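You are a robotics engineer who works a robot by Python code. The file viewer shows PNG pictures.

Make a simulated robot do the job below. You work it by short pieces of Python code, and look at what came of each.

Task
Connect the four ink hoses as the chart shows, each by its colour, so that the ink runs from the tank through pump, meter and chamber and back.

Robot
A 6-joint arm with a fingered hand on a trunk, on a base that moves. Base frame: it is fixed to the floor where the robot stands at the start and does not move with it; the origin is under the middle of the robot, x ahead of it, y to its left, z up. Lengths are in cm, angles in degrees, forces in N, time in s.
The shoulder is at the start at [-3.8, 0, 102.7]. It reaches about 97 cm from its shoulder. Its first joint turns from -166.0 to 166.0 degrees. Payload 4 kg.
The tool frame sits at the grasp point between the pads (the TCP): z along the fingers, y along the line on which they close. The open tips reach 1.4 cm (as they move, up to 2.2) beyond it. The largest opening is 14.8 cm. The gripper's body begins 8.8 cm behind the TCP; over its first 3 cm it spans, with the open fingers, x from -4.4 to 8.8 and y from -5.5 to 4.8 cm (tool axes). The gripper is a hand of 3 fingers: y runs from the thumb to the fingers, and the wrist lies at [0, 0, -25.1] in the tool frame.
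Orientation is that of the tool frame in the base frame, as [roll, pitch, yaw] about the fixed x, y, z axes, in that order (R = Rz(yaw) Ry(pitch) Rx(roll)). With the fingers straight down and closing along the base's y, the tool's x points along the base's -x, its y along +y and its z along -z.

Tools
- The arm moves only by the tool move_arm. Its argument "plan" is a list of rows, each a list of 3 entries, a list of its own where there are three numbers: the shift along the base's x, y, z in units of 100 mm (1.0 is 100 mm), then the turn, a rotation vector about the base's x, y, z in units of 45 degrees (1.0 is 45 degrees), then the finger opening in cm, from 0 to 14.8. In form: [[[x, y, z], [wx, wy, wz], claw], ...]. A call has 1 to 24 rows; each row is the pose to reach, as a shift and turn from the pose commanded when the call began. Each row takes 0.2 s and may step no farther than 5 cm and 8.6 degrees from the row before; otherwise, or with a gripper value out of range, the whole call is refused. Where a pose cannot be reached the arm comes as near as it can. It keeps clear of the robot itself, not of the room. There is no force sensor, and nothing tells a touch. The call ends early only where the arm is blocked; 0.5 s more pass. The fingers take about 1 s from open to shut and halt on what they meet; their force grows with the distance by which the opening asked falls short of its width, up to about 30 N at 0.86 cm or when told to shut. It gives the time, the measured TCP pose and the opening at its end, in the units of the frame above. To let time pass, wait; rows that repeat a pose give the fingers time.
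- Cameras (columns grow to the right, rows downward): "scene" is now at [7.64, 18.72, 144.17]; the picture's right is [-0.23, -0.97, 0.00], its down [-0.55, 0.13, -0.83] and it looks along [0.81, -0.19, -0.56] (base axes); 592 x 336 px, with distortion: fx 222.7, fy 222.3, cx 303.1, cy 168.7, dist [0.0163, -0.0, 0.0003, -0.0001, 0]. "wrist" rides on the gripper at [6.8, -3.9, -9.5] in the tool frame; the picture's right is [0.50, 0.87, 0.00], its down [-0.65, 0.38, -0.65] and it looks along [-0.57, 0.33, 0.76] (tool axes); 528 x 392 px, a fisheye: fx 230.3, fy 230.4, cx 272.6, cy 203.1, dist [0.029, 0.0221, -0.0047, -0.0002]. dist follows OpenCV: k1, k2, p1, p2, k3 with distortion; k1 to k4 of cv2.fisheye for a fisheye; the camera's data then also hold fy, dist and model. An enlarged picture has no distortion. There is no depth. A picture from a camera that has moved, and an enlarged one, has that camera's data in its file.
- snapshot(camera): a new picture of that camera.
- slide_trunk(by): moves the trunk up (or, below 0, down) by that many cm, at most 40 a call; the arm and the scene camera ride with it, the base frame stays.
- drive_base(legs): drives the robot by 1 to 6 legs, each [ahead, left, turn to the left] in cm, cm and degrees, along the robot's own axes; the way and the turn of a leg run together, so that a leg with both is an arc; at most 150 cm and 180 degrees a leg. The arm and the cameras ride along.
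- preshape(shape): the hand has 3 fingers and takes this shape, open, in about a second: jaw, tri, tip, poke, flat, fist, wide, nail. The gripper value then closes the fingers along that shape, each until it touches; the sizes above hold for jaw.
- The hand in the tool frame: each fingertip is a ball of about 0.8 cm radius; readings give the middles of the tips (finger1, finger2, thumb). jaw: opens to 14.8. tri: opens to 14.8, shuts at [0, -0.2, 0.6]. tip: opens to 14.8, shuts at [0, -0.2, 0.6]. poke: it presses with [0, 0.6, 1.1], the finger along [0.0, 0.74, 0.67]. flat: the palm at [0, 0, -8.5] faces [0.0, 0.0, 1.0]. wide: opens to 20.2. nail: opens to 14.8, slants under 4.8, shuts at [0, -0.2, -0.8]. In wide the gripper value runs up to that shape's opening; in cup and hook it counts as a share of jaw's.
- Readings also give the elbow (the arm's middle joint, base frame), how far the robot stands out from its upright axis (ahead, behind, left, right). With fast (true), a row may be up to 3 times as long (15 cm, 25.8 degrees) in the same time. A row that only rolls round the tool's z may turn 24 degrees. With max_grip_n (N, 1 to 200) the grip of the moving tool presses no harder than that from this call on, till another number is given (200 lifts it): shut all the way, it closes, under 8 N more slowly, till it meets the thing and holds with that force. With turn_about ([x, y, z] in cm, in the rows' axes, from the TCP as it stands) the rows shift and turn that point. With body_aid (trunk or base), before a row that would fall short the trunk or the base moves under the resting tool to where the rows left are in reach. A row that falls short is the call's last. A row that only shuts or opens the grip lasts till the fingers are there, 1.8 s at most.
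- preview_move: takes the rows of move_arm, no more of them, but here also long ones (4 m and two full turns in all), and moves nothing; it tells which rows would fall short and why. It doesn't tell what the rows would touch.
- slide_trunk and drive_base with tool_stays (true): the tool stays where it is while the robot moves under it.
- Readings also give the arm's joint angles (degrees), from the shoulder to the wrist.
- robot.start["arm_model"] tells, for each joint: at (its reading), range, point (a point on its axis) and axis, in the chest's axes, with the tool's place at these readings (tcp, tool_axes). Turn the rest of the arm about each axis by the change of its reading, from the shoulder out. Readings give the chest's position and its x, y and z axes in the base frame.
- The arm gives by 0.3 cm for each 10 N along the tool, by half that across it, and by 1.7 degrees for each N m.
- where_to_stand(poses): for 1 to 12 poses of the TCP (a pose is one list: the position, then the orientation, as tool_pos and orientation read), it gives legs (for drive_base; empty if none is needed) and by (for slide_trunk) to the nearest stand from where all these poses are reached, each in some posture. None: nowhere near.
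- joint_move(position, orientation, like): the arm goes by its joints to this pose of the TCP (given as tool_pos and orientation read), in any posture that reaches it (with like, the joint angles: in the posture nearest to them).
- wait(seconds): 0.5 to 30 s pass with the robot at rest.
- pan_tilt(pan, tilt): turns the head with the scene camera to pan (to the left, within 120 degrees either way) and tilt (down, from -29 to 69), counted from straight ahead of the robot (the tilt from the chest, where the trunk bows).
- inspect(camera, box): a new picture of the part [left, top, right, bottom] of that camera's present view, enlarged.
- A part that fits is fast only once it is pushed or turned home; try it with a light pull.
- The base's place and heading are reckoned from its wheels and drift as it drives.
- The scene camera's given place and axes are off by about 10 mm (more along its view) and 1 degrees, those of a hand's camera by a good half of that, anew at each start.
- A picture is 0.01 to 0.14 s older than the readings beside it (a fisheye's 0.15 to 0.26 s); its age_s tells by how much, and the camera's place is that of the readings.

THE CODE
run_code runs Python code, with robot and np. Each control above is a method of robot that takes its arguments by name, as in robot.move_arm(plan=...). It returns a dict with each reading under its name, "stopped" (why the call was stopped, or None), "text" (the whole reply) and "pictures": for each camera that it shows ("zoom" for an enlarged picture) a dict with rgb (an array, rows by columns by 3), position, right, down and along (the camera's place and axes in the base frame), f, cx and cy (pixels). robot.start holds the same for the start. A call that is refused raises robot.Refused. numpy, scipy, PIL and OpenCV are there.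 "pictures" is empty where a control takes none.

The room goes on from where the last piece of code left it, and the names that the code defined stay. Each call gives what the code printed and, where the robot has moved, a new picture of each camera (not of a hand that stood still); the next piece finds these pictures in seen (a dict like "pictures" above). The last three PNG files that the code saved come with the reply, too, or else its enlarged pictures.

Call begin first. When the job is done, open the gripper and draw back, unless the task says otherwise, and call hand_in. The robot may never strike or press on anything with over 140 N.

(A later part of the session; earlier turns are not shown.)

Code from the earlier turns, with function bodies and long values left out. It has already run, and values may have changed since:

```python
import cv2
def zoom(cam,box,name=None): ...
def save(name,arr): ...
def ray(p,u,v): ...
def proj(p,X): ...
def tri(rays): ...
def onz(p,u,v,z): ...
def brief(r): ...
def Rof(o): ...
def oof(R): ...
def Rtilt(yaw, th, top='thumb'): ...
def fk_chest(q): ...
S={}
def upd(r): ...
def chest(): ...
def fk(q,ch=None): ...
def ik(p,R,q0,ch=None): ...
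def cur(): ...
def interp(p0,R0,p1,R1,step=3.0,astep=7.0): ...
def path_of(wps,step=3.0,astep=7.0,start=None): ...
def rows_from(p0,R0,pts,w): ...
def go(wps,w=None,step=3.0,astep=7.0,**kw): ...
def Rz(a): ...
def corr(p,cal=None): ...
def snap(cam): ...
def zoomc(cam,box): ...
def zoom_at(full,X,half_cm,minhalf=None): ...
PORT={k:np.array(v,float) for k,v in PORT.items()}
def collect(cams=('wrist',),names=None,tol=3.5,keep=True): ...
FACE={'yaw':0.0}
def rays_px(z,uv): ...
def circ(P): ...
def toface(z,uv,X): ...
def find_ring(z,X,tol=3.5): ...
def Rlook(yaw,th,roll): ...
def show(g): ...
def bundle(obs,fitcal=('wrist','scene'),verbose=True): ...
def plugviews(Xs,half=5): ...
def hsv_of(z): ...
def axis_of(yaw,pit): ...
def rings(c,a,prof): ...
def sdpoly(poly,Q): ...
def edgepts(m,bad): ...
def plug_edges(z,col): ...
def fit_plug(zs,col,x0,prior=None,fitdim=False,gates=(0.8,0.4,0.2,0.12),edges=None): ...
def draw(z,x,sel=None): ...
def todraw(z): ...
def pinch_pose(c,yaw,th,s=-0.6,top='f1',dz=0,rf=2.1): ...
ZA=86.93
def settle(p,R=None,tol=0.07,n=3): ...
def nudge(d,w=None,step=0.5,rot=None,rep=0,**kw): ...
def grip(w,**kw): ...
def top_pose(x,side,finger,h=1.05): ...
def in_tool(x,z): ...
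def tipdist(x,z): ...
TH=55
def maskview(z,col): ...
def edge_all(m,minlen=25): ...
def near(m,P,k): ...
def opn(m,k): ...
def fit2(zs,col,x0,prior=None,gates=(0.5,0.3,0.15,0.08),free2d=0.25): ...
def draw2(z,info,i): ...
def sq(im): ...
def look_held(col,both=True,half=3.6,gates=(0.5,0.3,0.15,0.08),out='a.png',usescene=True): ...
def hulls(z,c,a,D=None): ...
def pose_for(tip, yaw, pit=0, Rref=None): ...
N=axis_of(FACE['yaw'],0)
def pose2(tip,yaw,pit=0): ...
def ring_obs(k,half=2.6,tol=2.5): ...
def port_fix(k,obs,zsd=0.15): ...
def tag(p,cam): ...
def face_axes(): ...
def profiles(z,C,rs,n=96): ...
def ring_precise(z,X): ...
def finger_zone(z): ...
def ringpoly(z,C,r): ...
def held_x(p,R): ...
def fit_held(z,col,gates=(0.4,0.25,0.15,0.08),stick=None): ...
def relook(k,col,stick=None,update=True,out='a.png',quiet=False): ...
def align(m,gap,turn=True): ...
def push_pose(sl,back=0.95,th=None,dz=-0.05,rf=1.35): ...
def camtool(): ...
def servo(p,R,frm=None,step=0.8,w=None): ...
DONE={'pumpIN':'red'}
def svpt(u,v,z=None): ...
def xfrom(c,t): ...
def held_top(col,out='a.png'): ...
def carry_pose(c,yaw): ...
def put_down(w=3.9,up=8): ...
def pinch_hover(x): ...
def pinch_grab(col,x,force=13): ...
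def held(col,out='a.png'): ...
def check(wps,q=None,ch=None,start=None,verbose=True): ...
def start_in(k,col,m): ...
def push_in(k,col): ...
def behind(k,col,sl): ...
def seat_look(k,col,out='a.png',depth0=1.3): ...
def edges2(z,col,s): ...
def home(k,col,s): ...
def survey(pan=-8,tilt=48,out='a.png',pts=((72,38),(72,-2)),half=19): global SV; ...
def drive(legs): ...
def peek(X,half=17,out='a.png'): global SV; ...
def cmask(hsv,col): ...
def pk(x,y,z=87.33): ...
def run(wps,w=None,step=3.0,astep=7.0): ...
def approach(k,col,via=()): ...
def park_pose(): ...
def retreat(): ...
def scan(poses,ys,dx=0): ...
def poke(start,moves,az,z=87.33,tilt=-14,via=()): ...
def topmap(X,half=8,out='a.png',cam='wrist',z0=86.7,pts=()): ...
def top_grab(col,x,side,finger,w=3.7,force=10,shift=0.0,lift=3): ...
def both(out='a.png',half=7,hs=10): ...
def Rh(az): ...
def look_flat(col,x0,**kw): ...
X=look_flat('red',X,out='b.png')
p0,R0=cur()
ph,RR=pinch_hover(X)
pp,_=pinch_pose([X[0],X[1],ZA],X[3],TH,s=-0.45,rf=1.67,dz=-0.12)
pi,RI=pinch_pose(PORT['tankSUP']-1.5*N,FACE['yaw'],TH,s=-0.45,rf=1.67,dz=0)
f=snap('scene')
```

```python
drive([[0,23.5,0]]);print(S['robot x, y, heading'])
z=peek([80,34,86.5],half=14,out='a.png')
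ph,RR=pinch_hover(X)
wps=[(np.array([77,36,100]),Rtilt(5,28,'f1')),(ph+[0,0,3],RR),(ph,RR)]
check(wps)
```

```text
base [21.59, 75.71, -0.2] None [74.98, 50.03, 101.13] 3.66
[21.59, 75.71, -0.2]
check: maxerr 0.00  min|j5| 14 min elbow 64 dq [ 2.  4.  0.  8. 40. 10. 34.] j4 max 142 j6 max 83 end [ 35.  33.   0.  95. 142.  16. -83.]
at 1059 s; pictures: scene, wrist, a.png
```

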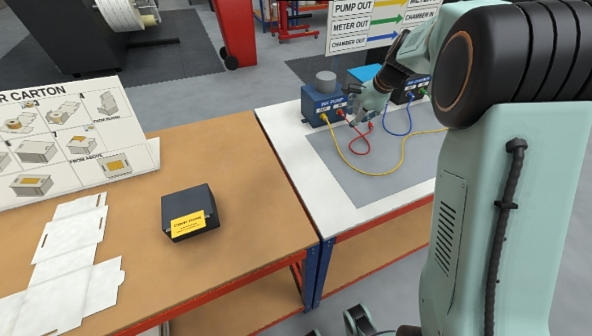

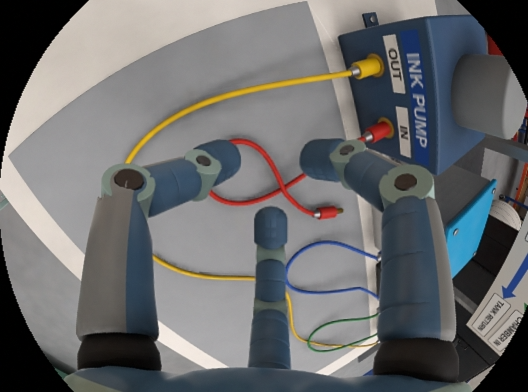

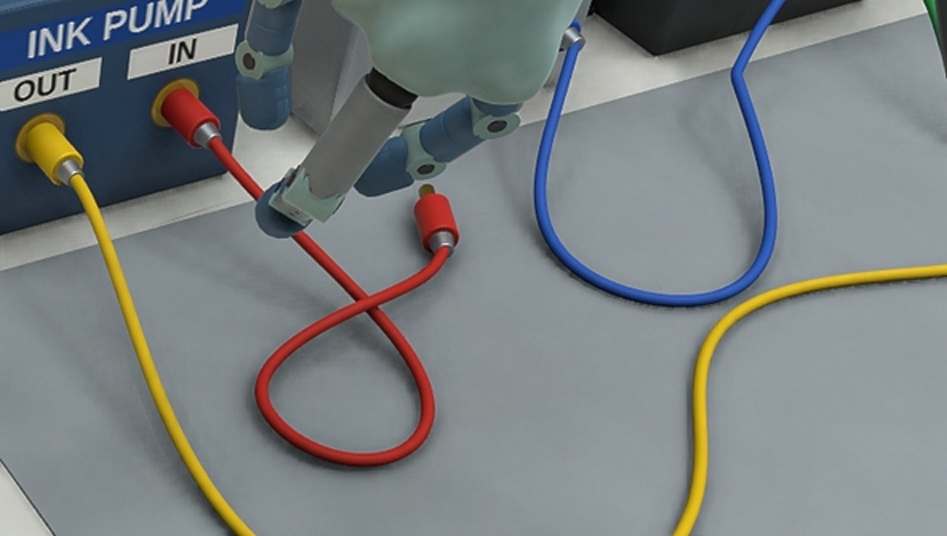

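```python
print(xfrom((436,220),(426,187)))
run([(np.array([78,36,97]),Rtilt(0,30,'f1'))],w=3.6);upd(robot.wait(seconds=0.7))
topmap([80,36],half=9,out='a.png')
X=look_flat('red',np.r_[X[:3],-20,0],out='b.png');print(X)
```

```text
[ 83.52  33.78  86.93 -27.04   0.  ]
check: maxerr 0.00  min|j5| 50 min elbow 69 dq [2. 4. 0. 4. 2. 1. 1.] j4 max 35 j6 max 3 end [42. 34.  0. 69. 35. 50.  2.]
plug red [ 83.36  33.91  86.87 -27.4   -0.25] rms 0.67 [[179, 66, 45, 0]] score 36
[ 83.36  33.91  86.87 -27.4   -0.25]
at 1061 s; pictures: scene, wrist, a.png, b.png
```

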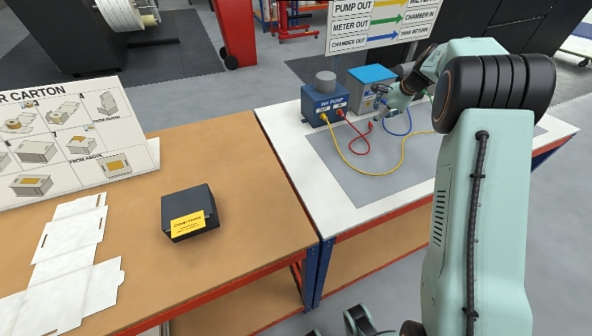

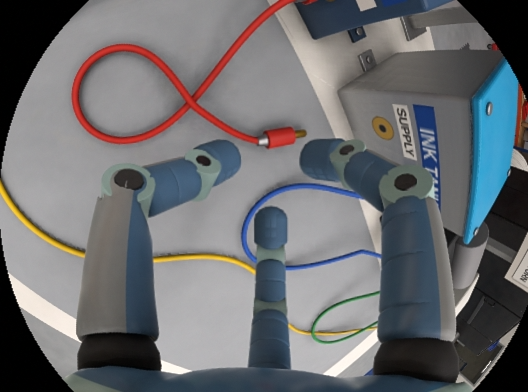

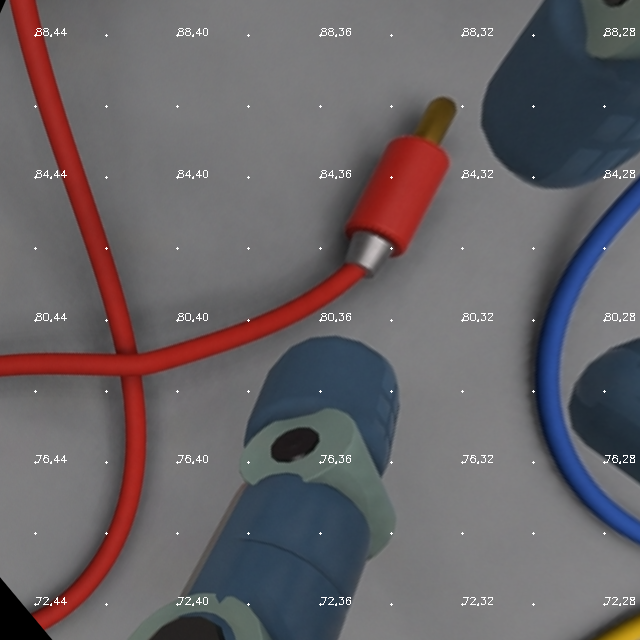

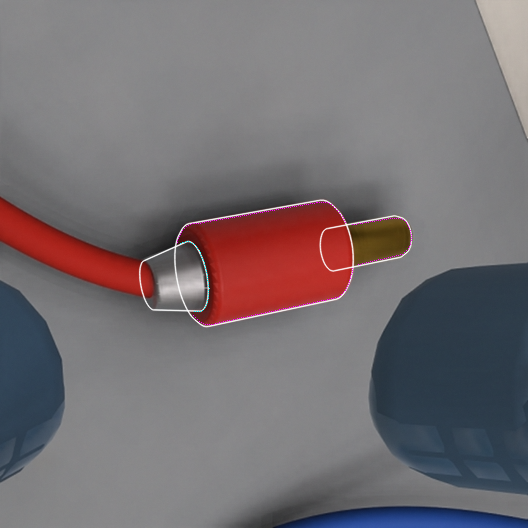

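```python
ph,RR=pinch_hover(X)
run([(ph+[-1,0,5],Rtilt(-8,55,'f1')),(ph+[0,0,3],RR),(ph,RR)],w=3.6);upd(robot.wait(seconds=0.7))
X=look_flat('red',X,out='b.png');print(X)
peek([80,36,88],half=12,out='a.png')
```

```text
check: maxerr 0.00  min|j5| 14 min elbow 68 dq [ 3.  3.  0.  7. 19.  8. 17.] j4 max 144 j6 max 84 end [ 35.  33.   0.  95. 144.  16. -84.]
plug red [ 83.58  33.74  86.89 -27.38   0.33] rms 0.61 [[136, 46, 41, 13]] score 35
[ 83.58  33.74  86.89 -27.38   0.33]
at 1065 s; pictures: scene, wrist, b.png, a.png
```

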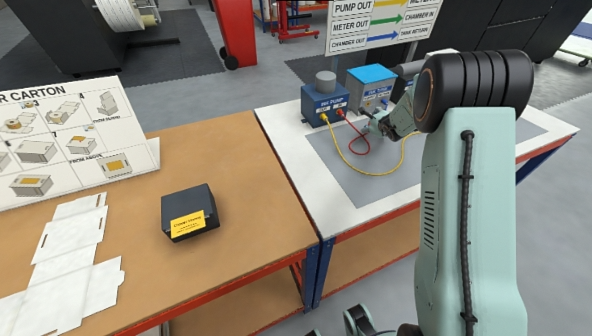

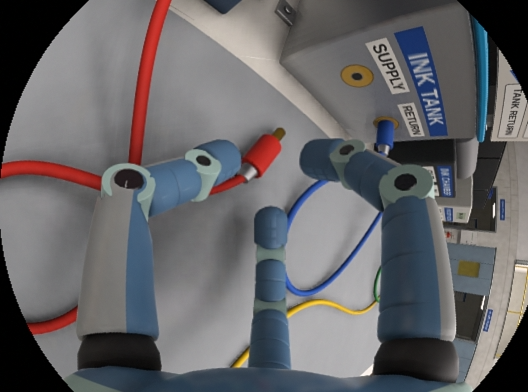

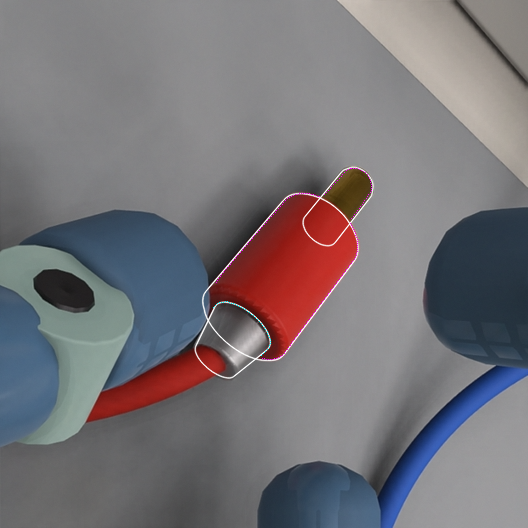

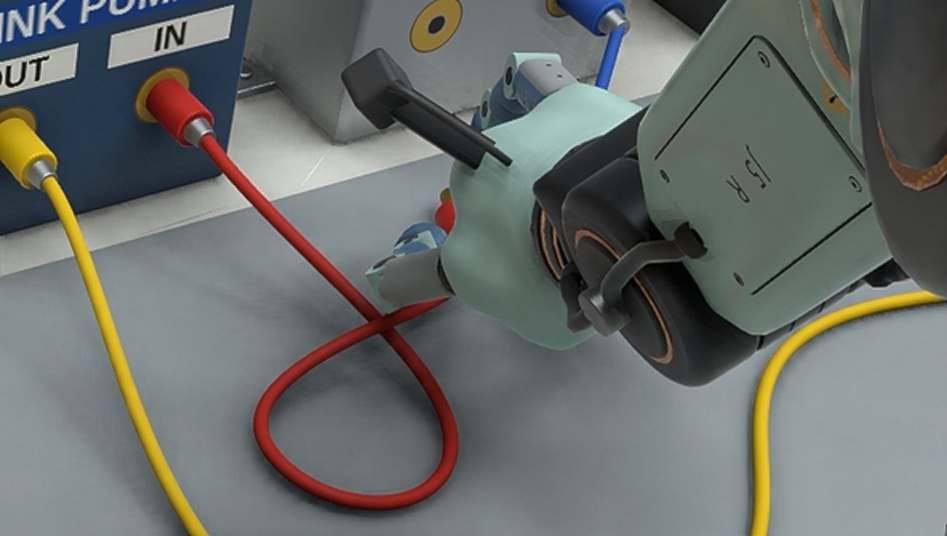

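```python
h=pinch_grab('red',X);print(h)
```

```text
plug red [ 83.63  33.77  86.91 -27.07  -0.13] rms 0.63 [[122, 50, 39, 33]] score 34
left to go [-0.14 -0.01 -0.48]
{'stopped': None, 'time_s': 1072.2, 'tool_pos': [82.98, 33.86, 92.12], 'orientation': [144.4, -45.5, 17.8], 'width': 2.18, 'fingertips': [[1.02, 0.5, 0.33], [-1.48, 0.93, 0.51], [-0.01, -1.71, 0.53]], 'joint angles': [34.8, 35.4, 0.0, 88.4, 130.6, 12.7, -70.3]}
held [ 83.53  33.68  90.73 -26.79  -2.43] rms 0.65 [[92, 40, 54, 75]]
  f1 axial 0.29 radial 1.96  f2 axial -0.62 radial 1.53  th axial -0.60 radial 1.52 | plug in tool [-0.6  -0.32  1.14] [0.47 0.26 0.84]
[ 83.53  33.68  90.73 -26.79  -2.43]
at 1072 s; pictures: scene, wrist, b.png, a.png
```

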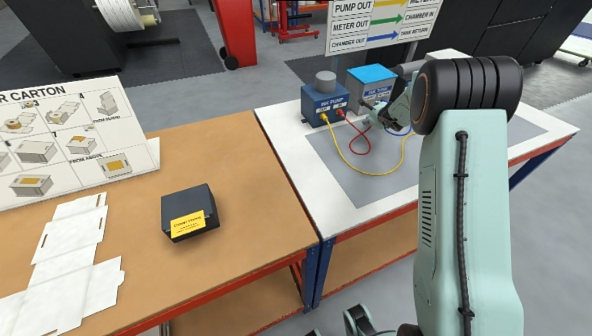

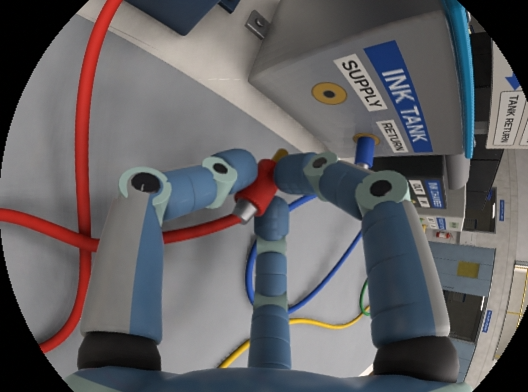

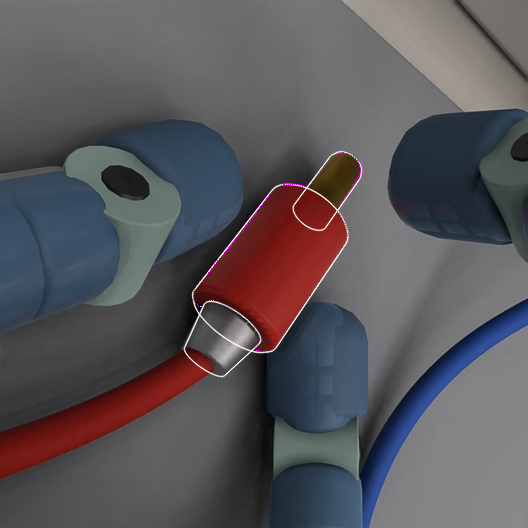

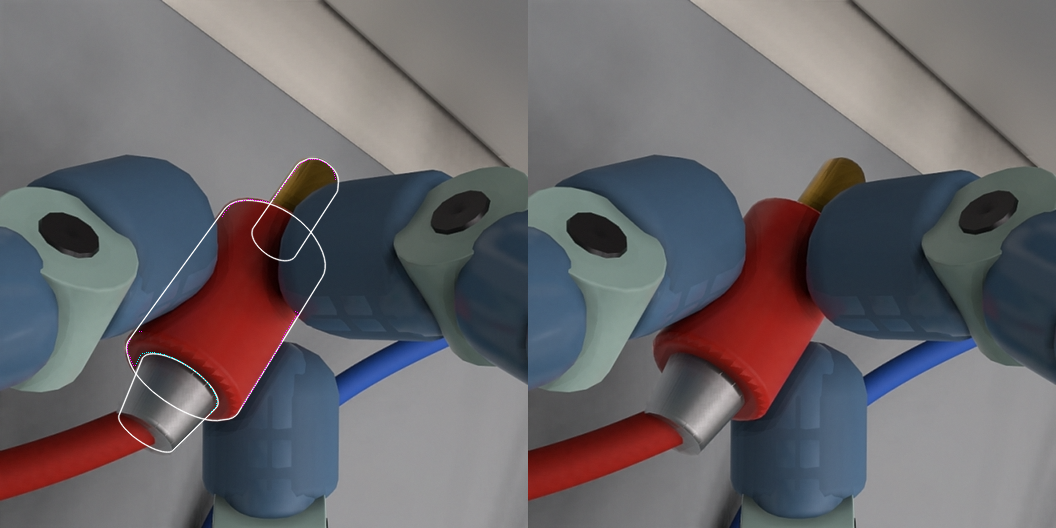

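```python
PORT['tankSUP']=np.array([92.4,29.6,91.35])
m=approach('tankSUP','red',via=[pose2(np.array([86.5,32,92.0]),-12)]);print(PORT['tankSUP'])
```

```text
check: maxerr 0.00  min|j5| 13 min elbow 50 dq [ 2.  4.  0.  8. 13.  6.  9.] j4 max 131 j6 max 70 end [ 41.  55.   0.  50.  74.  37. -26.]
check: maxerr 0.00  min|j5| 13 min elbow 70 dq [ 2.  4.  0.  8. 13.  6.  9.] j4 max 131 j6 max 70 end [ 45.  46.   0.  70.  86.  39. -43.]
gap 4.08 left 0.17 up -0.16 | yaw -0.5 pit 0.0 | ring [92.29 29.79 91.33] 144 | fit 0.70 [89, 41, 56, 75] in tool [-0.61 -0.32  1.16] tool [84.62 30.   92.69]
map shift [-0.11  0.19 -0.02]
gap 2.38 left -0.12 up -0.13 | yaw 1.4 pit 0.0 | ring [92.27 29.68 91.29] 144 | fit 0.68 [106, 46, 54, 64] in tool [-0.54 -0.31  1.14] tool [86.28 29.98 92.55]
[92.29 29.79 91.33]
at 1076 s; pictures: scene, wrist, b.png, a.png
```

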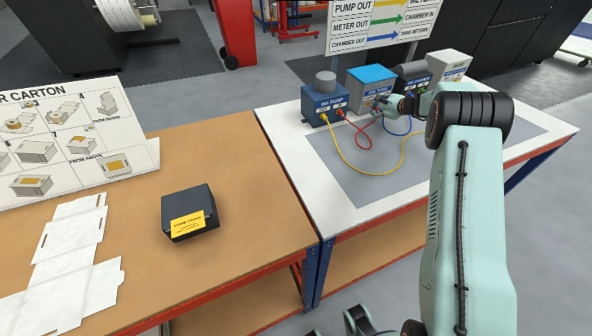

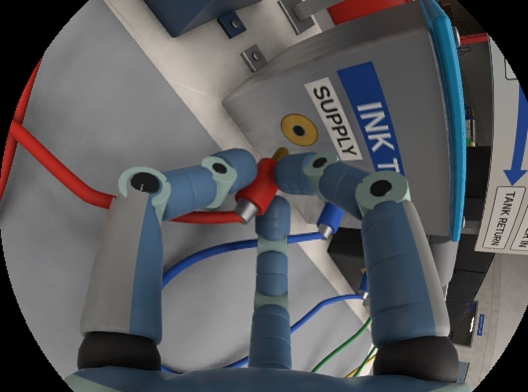

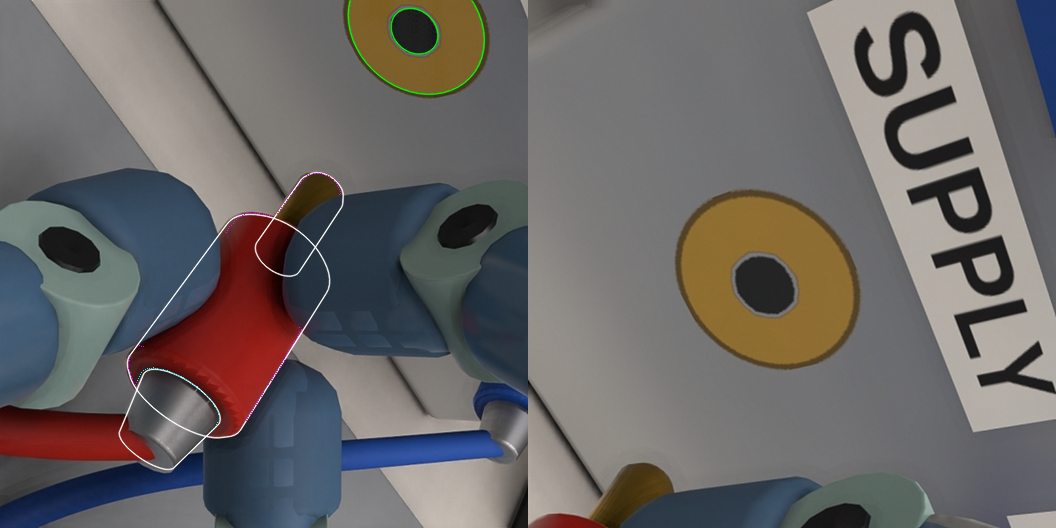

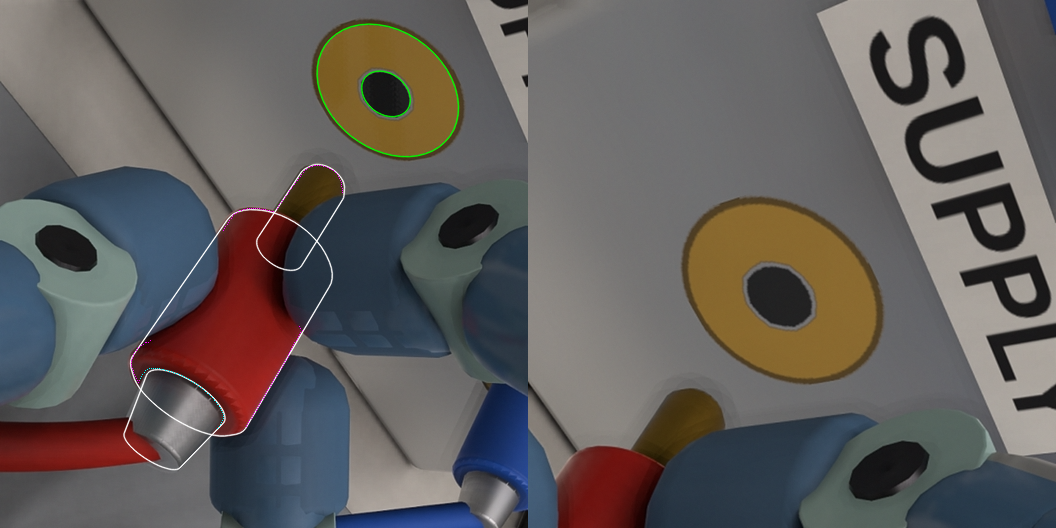

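```python
k,col='tankSUP','red'
m=start_in(k,col,m)
```

```text
gap 0.91 left 0.01 up -0.11 | yaw -0.6 pit 1.1 | ring [92.26 29.67 91.43] 101 | fit 0.62 [100, 14, 55, 66] in tool [-0.54 -0.31  1.12] tool [87.76 29.9  92.6 ]
gap 0.24 left -0.08 up 0.10 | yaw -0.5 pit 1.2 | ring [92.29 29.68 91.42] 82 | fit 0.59 [98, 5, 53, 63] in tool [-0.54 -0.32  1.12] tool [88.46 29.96 92.39]
gap 0.29 left -0.00 up -0.01 | yaw -0.4 pit 1.2 | ring [92.33 29.78 91.31] 87 | fit 0.59 [95, 5, 54, 70] in tool [-0.54 -0.32  1.12] tool [88.44 29.97 92.4 ]
gap -0.35 left 0.05 up 0.03 | yaw -0.6 pit 1.4 | ring [92.37 29.78 91.34] 77 | fit 0.61 [109, 0, 54, 66] in tool [-0.59 -0.35  1.12] tool [89.15 29.9  92.42]
{'stopped': None, 'time_s': 1081.8, 'tool_pos': [89.22, 29.65, 92.53], 'orientation': [141.8, -46.9, 43.2], 'width': 2.2, 'fingertips': [[1.02, 0.5, 0.33], [-1.53, 0.9, 0.48], [-0.01, -1.71, 0.53]], 'joint angles': [41.7, 51.8, 0.0, 57.2, 78.8, 36.0, -32.0]}
at 1082 s; pictures: scene, wrist, b.png, c.png, a.png
```

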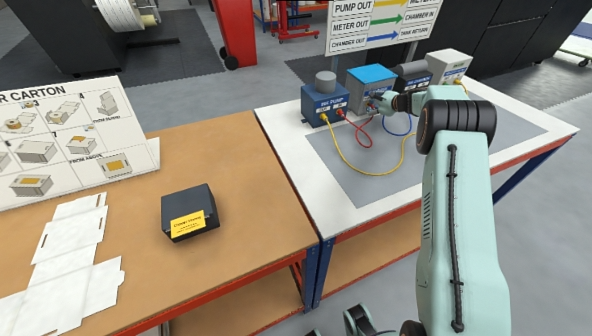

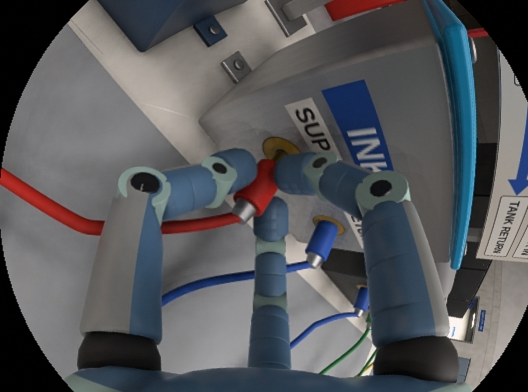

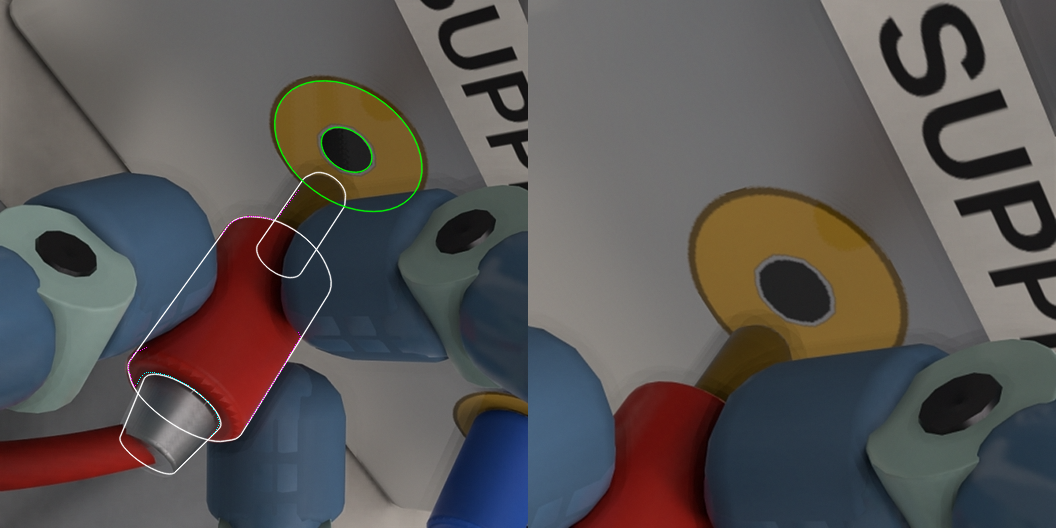

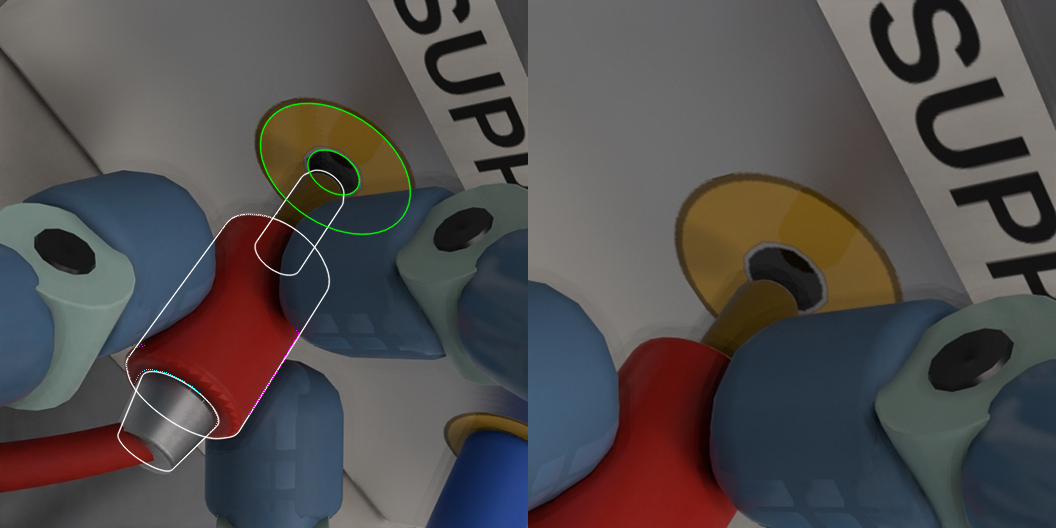

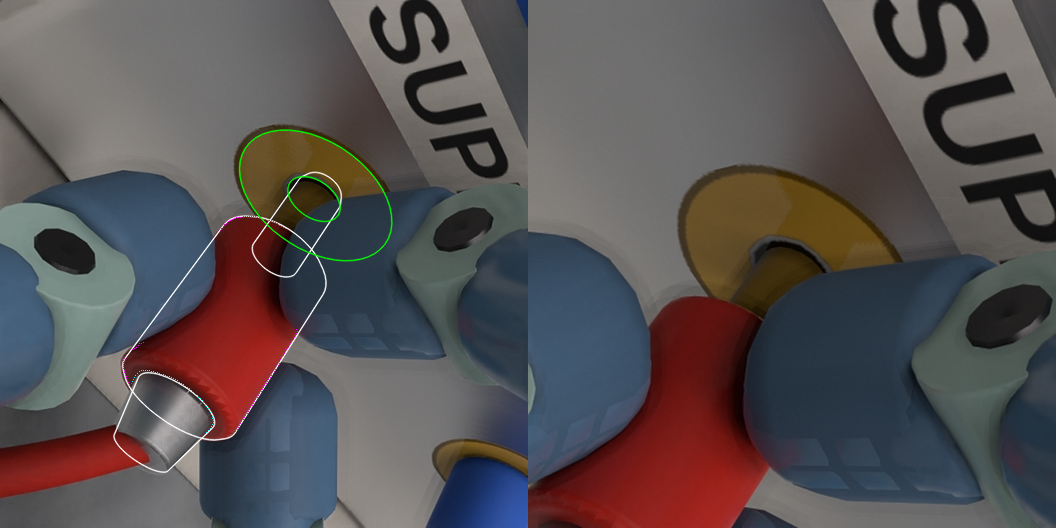

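```python
sl=push_in(k,col)
s=behind(k,col,sl)
```

```text
gap -0.72 left 0.05 up -0.02 | yaw 2.0 pit -0.2 | ring [92.3  29.66 91.37] 71 | fit 0.70 [82, 0, 54, 94] in tool [-0.61 -0.3   0.97] tool [89.59 29.69 92.49]
gap -1.10 left 0.06 up -0.00 | yaw 2.1 pit 0.1 | ring [92.29 29.82 91.37] 55 | fit 0.79 [80, 0, 54, 96] in tool [-0.65 -0.33  0.95] tool [90.   29.8  92.49]
tankSUP depth 1.04 yaw 2.0 pit 1.0 ring [92.31 29.79 91.43] 72 fit 0.45 [250, 0, 63, 0]
tankSUP depth 1.09 yaw 1.6 pit 1.1 ring [92.24 29.83 91.53] 69 fit 0.54 [188, 0, 64, 15]
rest [-0.02  0.03  0.19]
tankSUP depth 0.99 yaw 0.6 pit 1.0 ring [92.27 29.72 91.35] 82 fit 0.59 [122, 0, 41, 63]
  f1 axial -1.23 radial 1.56  f2 axial -2.38 radial 1.28  th axial -2.37 radial 0.97 | plug in tool [0.7  0.22 2.44] [0.52 0.29 0.81]
at 1094 s; pictures: scene, wrist, b.png, c.png, a.png
```

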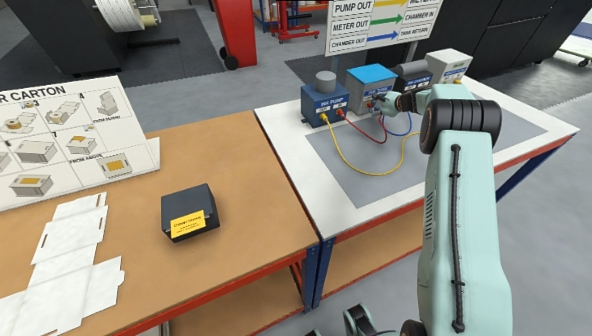

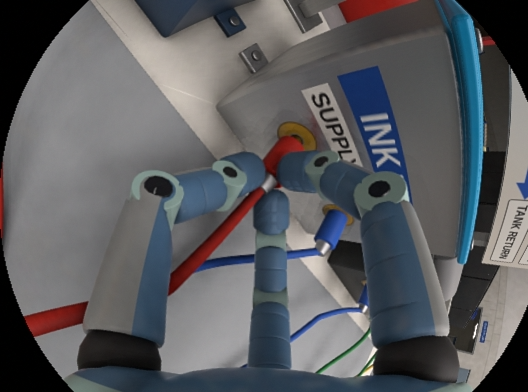

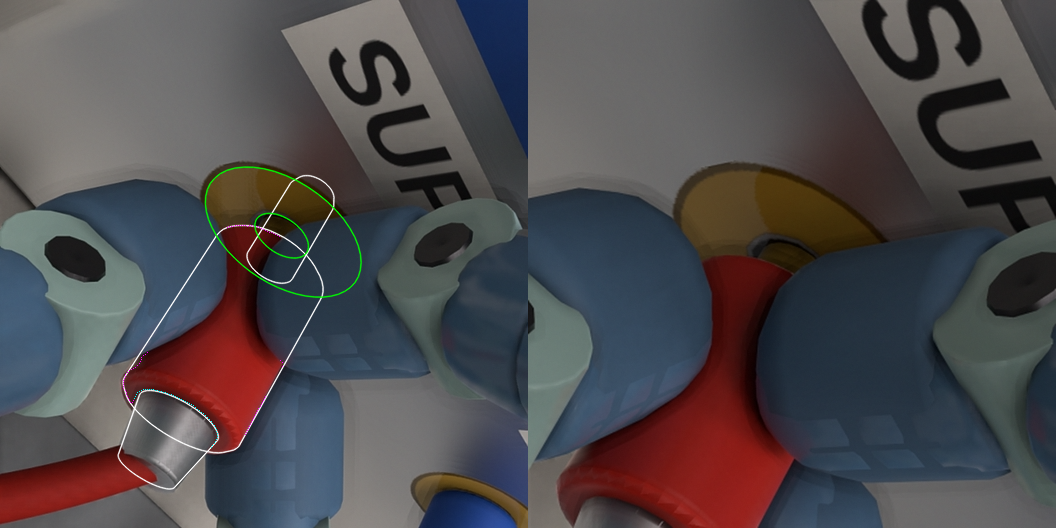

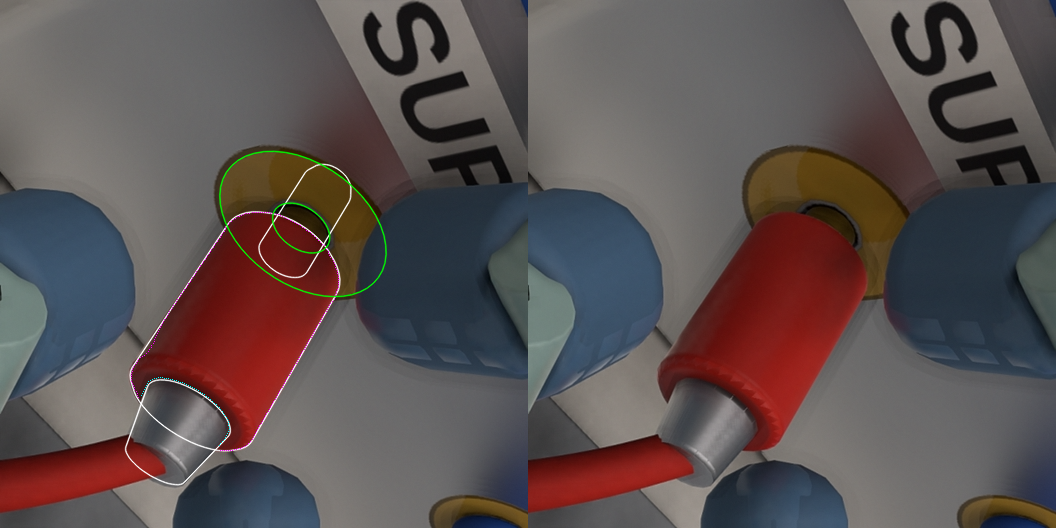

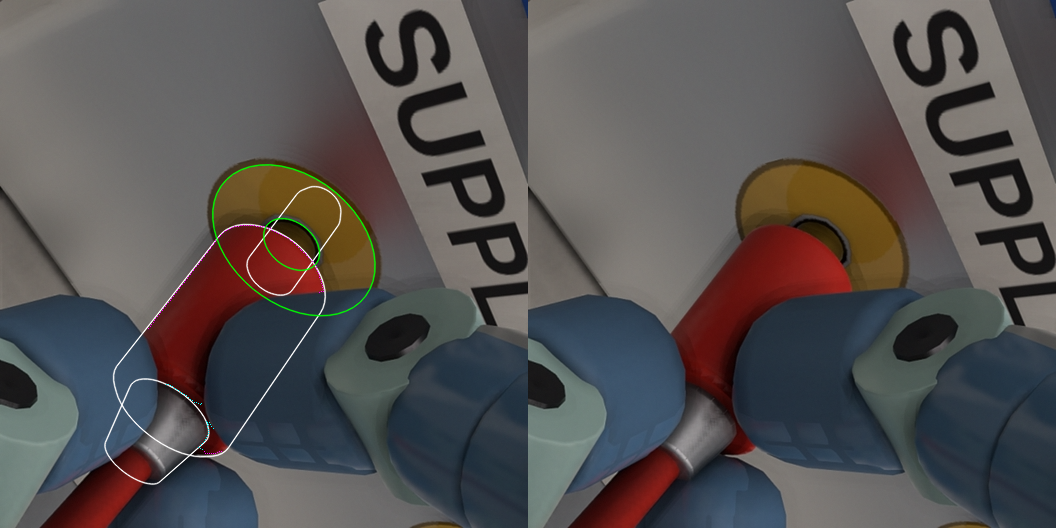

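```python
sl=home(k,col,s)
```

```text
tankSUP depth 1.20 yaw 0.7 pit 1.6 ring [92.14 29.66 91.6 ] 74 fit 0.43 [103, 0, 24, 81]
  cmd 1.2 moved [ 0.53 -0.16  0.36] 1.43
tankSUP depth 1.61 yaw 0.5 pit 0.2 ring [92.29 29.76 91.4 ] 66 fit 0.39 [96, 0, 26, 80]
  cmd 1.7 moved [ 1.12 -0.07  0.19] 1.32
tankSUP depth 1.65 yaw 1.0 pit 2.0 ring [92.25 29.79 91.3 ] 70 fit 0.40 [225, 0, 62, 9]
at 1102 s; pictures: scene, wrist, b.png, a.png
```

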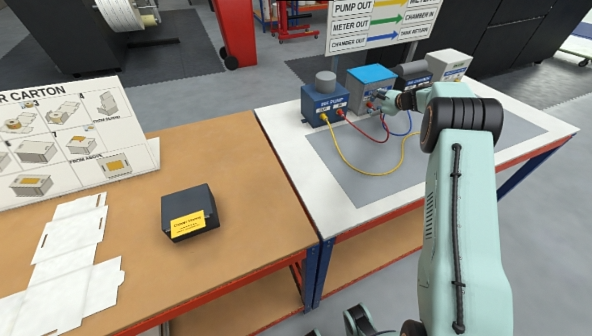

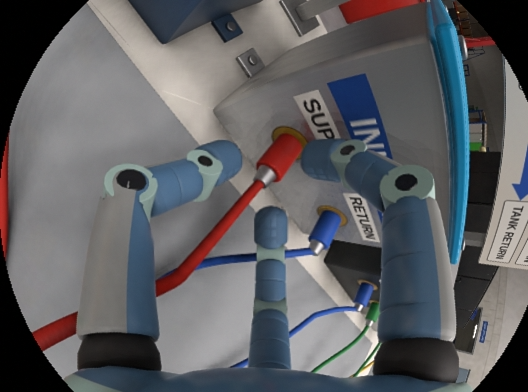

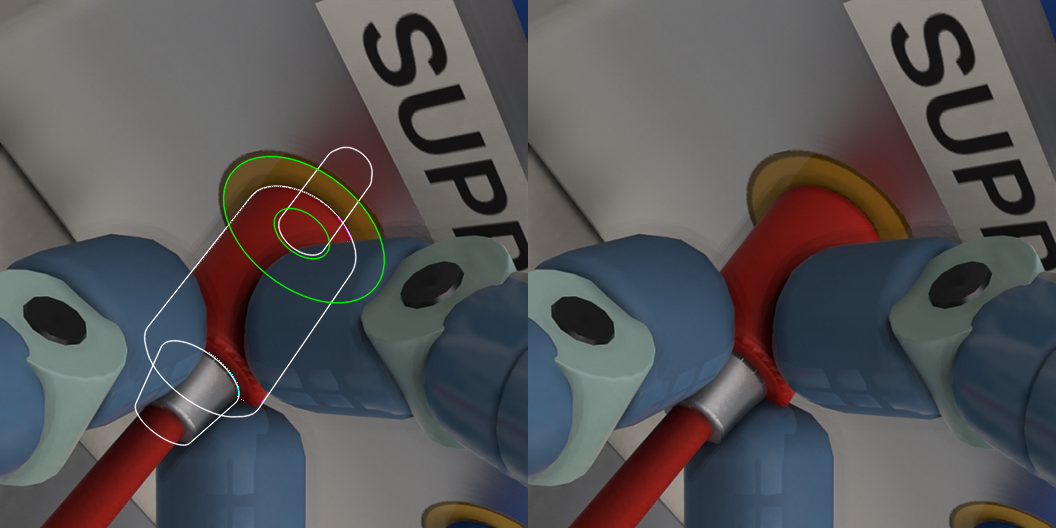

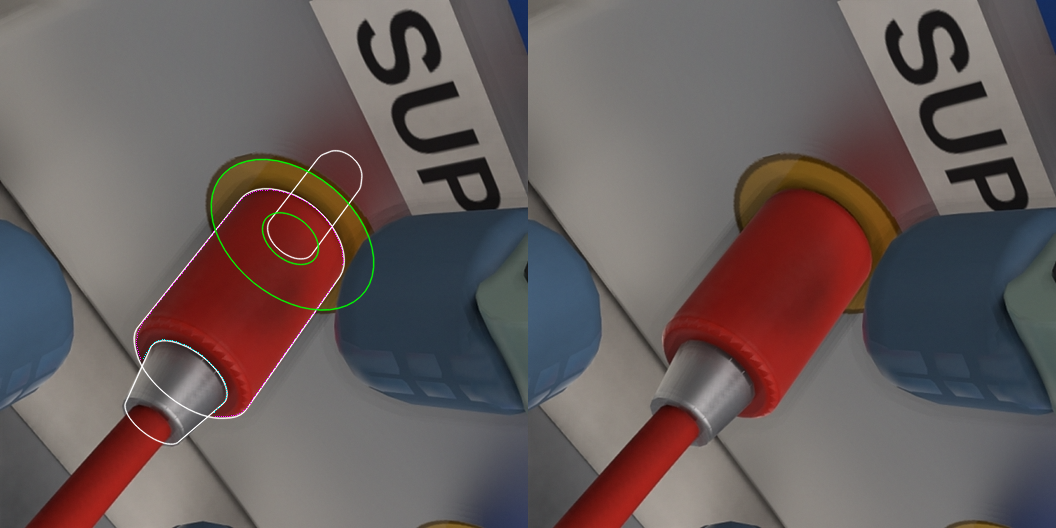

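```python
DONE[k]=col
p0,R0=cur();run([(p0+[-3,0,4.5],R0)],w=8);upd(robot.wait(seconds=0.5))
off=p0+[-3,0,4.5]-PORT['tankSUP'];print(off)
PORT['tankRET']=np.array([92.0,22.7,91.35]);PORT['pumpIN']=np.array([92.7,44.1,91.35]);PORT['pumpOUT']=np.array([92.9,52.3,91.35])
ims=[]
for kk,cc in (('tankRET','blue'),('pumpIN','red'),('pumpOUT','yellow')):
    try:
        run([(PORT[kk]+off+[0,0,0.3],R0)],step=2);upd(robot.wait(seconds=0.6))
        s_=seat_look(kk,cc,out={'tankRET':'a.png','pumpIN':'b.png','pumpOUT':'c.png'}[kk],depth0=1.4)
    except Exception as e: print(kk,'err',e)
```

```text
check: maxerr 0.00  min|j5| 39 min elbow 57 dq [1. 4. 0. 4. 0. 1. 0.] j4 max 73 j6 max 28 end [ 45.  44.   0.  64.  72.  41. -28.]
[-7.33  0.12  6.09]
check: maxerr 0.00  min|j5| 41 min elbow 42 dq [2. 5. 0. 9. 4. 3. 5.] j4 max 73 j6 max 29 end [ 49.  55.   0.  42.  63.  49. -16.]
tankRET depth 1.63 yaw 0.6 pit 1.4 ring [91.94 22.1  91.43] 101 fit 0.57 [198, 0, 55, 0]
check: maxerr 0.00  min|j5| 29 min elbow 41 dq [ 2.  6.  0. 11.  4.  4.  6.] j4 max 89 j6 max 43 end [ 34.  29.   0.  89.  89.  29. -43.]
pumpIN depth 1.61 yaw 1.0 pit 1.1 ring [92.69 44.09 91.47] 101 fit 0.47 [206, 0, 56, 0]
check: maxerr 0.00  min|j5| 23 min elbow 89 dq [3. 2. 0. 4. 4. 2. 3.] j4 max 101 j6 max 52 end [ 26.  23.   0.  98. 101.  23. -52.]
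pumpOUT depth 1.67 yaw 1.0 pit 2.2 ring [92.85 51.82 91.55] 104 fit 0.54 [211, 0, 56, 0]
at 1110 s; pictures: scene, wrist, a.png, b.png, c.png
```

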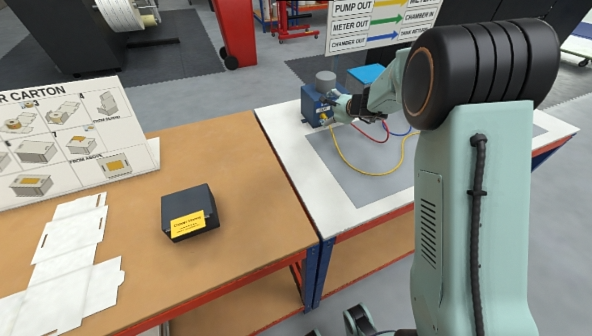

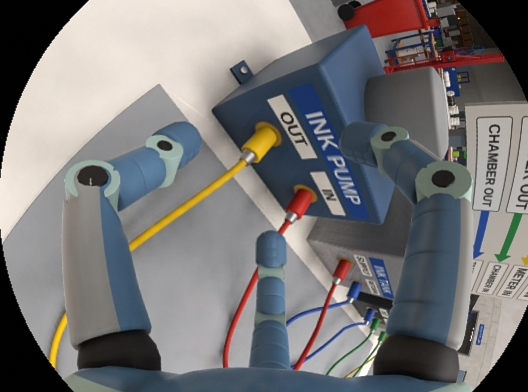

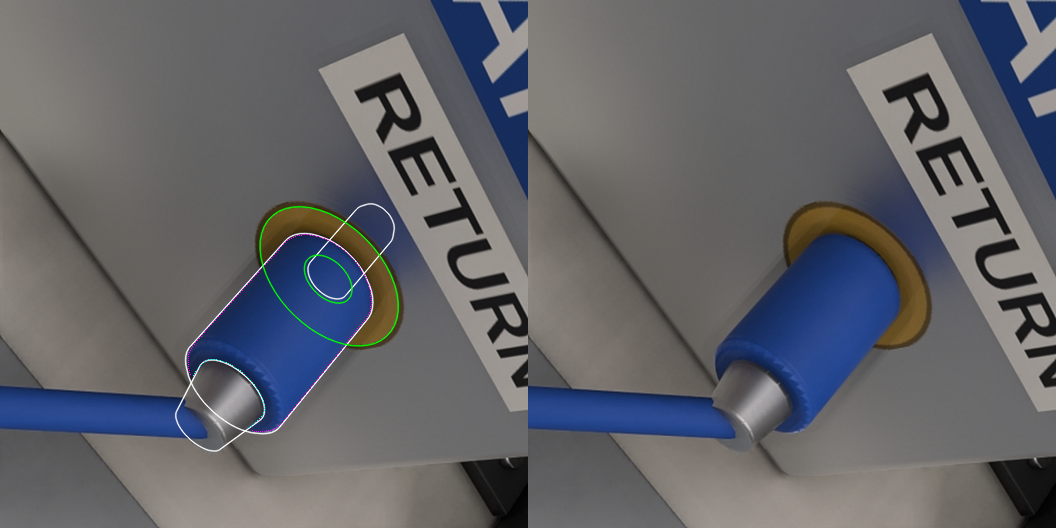

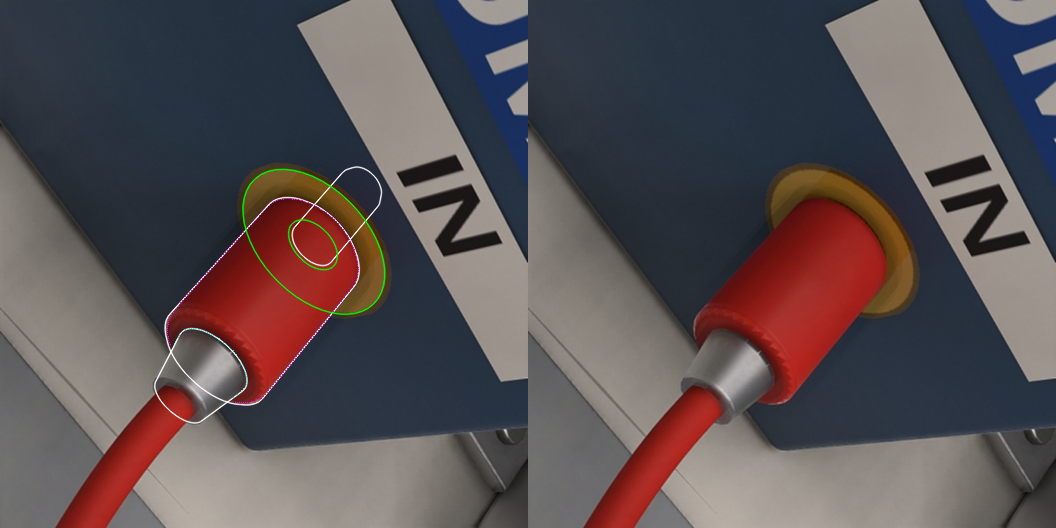

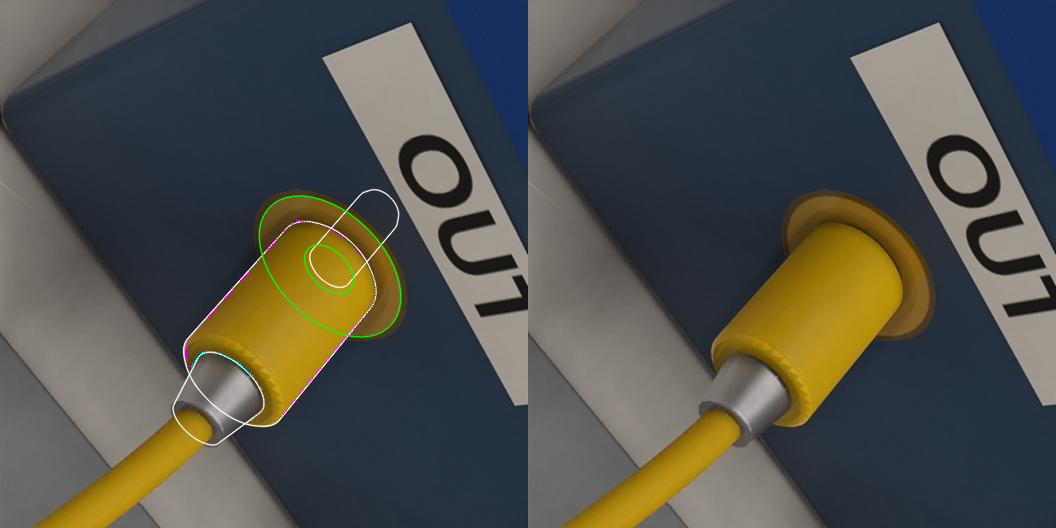

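```python
run([(np.array([80,46,102]),R0)],step=2)
drive([[0,-46,0]]);print(S['robot x, y, heading'])
PORT['chIN']=np.array([91.2,0.0,91.35])
ims=[]
for kk,cc in (('chOUT','blue'),('chIN','green'),('mOUT','green'),('mIN','yellow')):
    try:
        run([(PORT[kk]+off+[-0.5,0,0.5],R0)],step=2);upd(robot.wait(seconds=0.6))
        s_=seat_look(kk,cc,out='t.png',depth0=1.4)
        ims.append(s_['z']['rgb'])
    except Exception as e: print(kk,'err',e)
save('a.png',np.hstack(ims[:2]));save('b.png',np.hstack(ims[2:]))
```

```text
check: maxerr 0.00  min|j5| 23 min elbow 98 dq [3. 2. 0. 1. 4. 2. 3.] j4 max 101 j6 max 53 end [ 36.  18.   0. 100.  88.  31. -44.]
base [21.43, 29.95, 0.1] None [79.96, 1.14, 101.93] 8.02
[21.43, 29.95, 0.1]
check: maxerr 0.00  min|j5| 23 min elbow 99 dq [3. 1. 0. 1. 6. 3. 5.] j4 max 104 j6 max 56 end [ 27.  21.   0. 101. 104.  23. -56.]
chOUT depth 1.64 yaw 0.1 pit 1.0 ring [91.44  8.07 91.47] 100 fit 0.54 [203, 0, 59, 0]
check: maxerr 0.00  min|j5| 23 min elbow 94 dq [3. 2. 0. 3. 4. 2. 3.] j4 max 104 j6 max 56 end [ 34.  26.   0.  94.  93.  29. -47.]
chIN depth 1.65 yaw 0.5 pit 0.3 ring [91.24  0.4  91.43] 101 fit 0.62 [201, 0, 59, 0]
check: maxerr 0.00  min|j5| 29 min elbow 69 dq [3. 3. 0. 6. 4. 2. 3.] j4 max 92 j6 max 47 end [ 46.  41.   0.  69.  75.  41. -32.]
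mOUT depth 1.64 yaw 0.6 pit 2.5 ring [ 90.97 -13.99  91.5 ] 100 fit 1.01 [206, 0, 58, 0]
check: maxerr 0.00  min|j5| 42 min elbow 44 dq [ 2.  5.  0. 10.  4.  3.  5.] j4 max 74 j6 max 31 end [ 51.  54.   0.  44.  64.  50. -19.]
mIN depth 1.70 yaw 0.9 pit 2.2 ring [ 90.66 -21.44  91.39] 101 fit 0.77 [209, 0, 59, 0]
at 1124 s; pictures: scene, wrist, t.png, a.png, b.png
```

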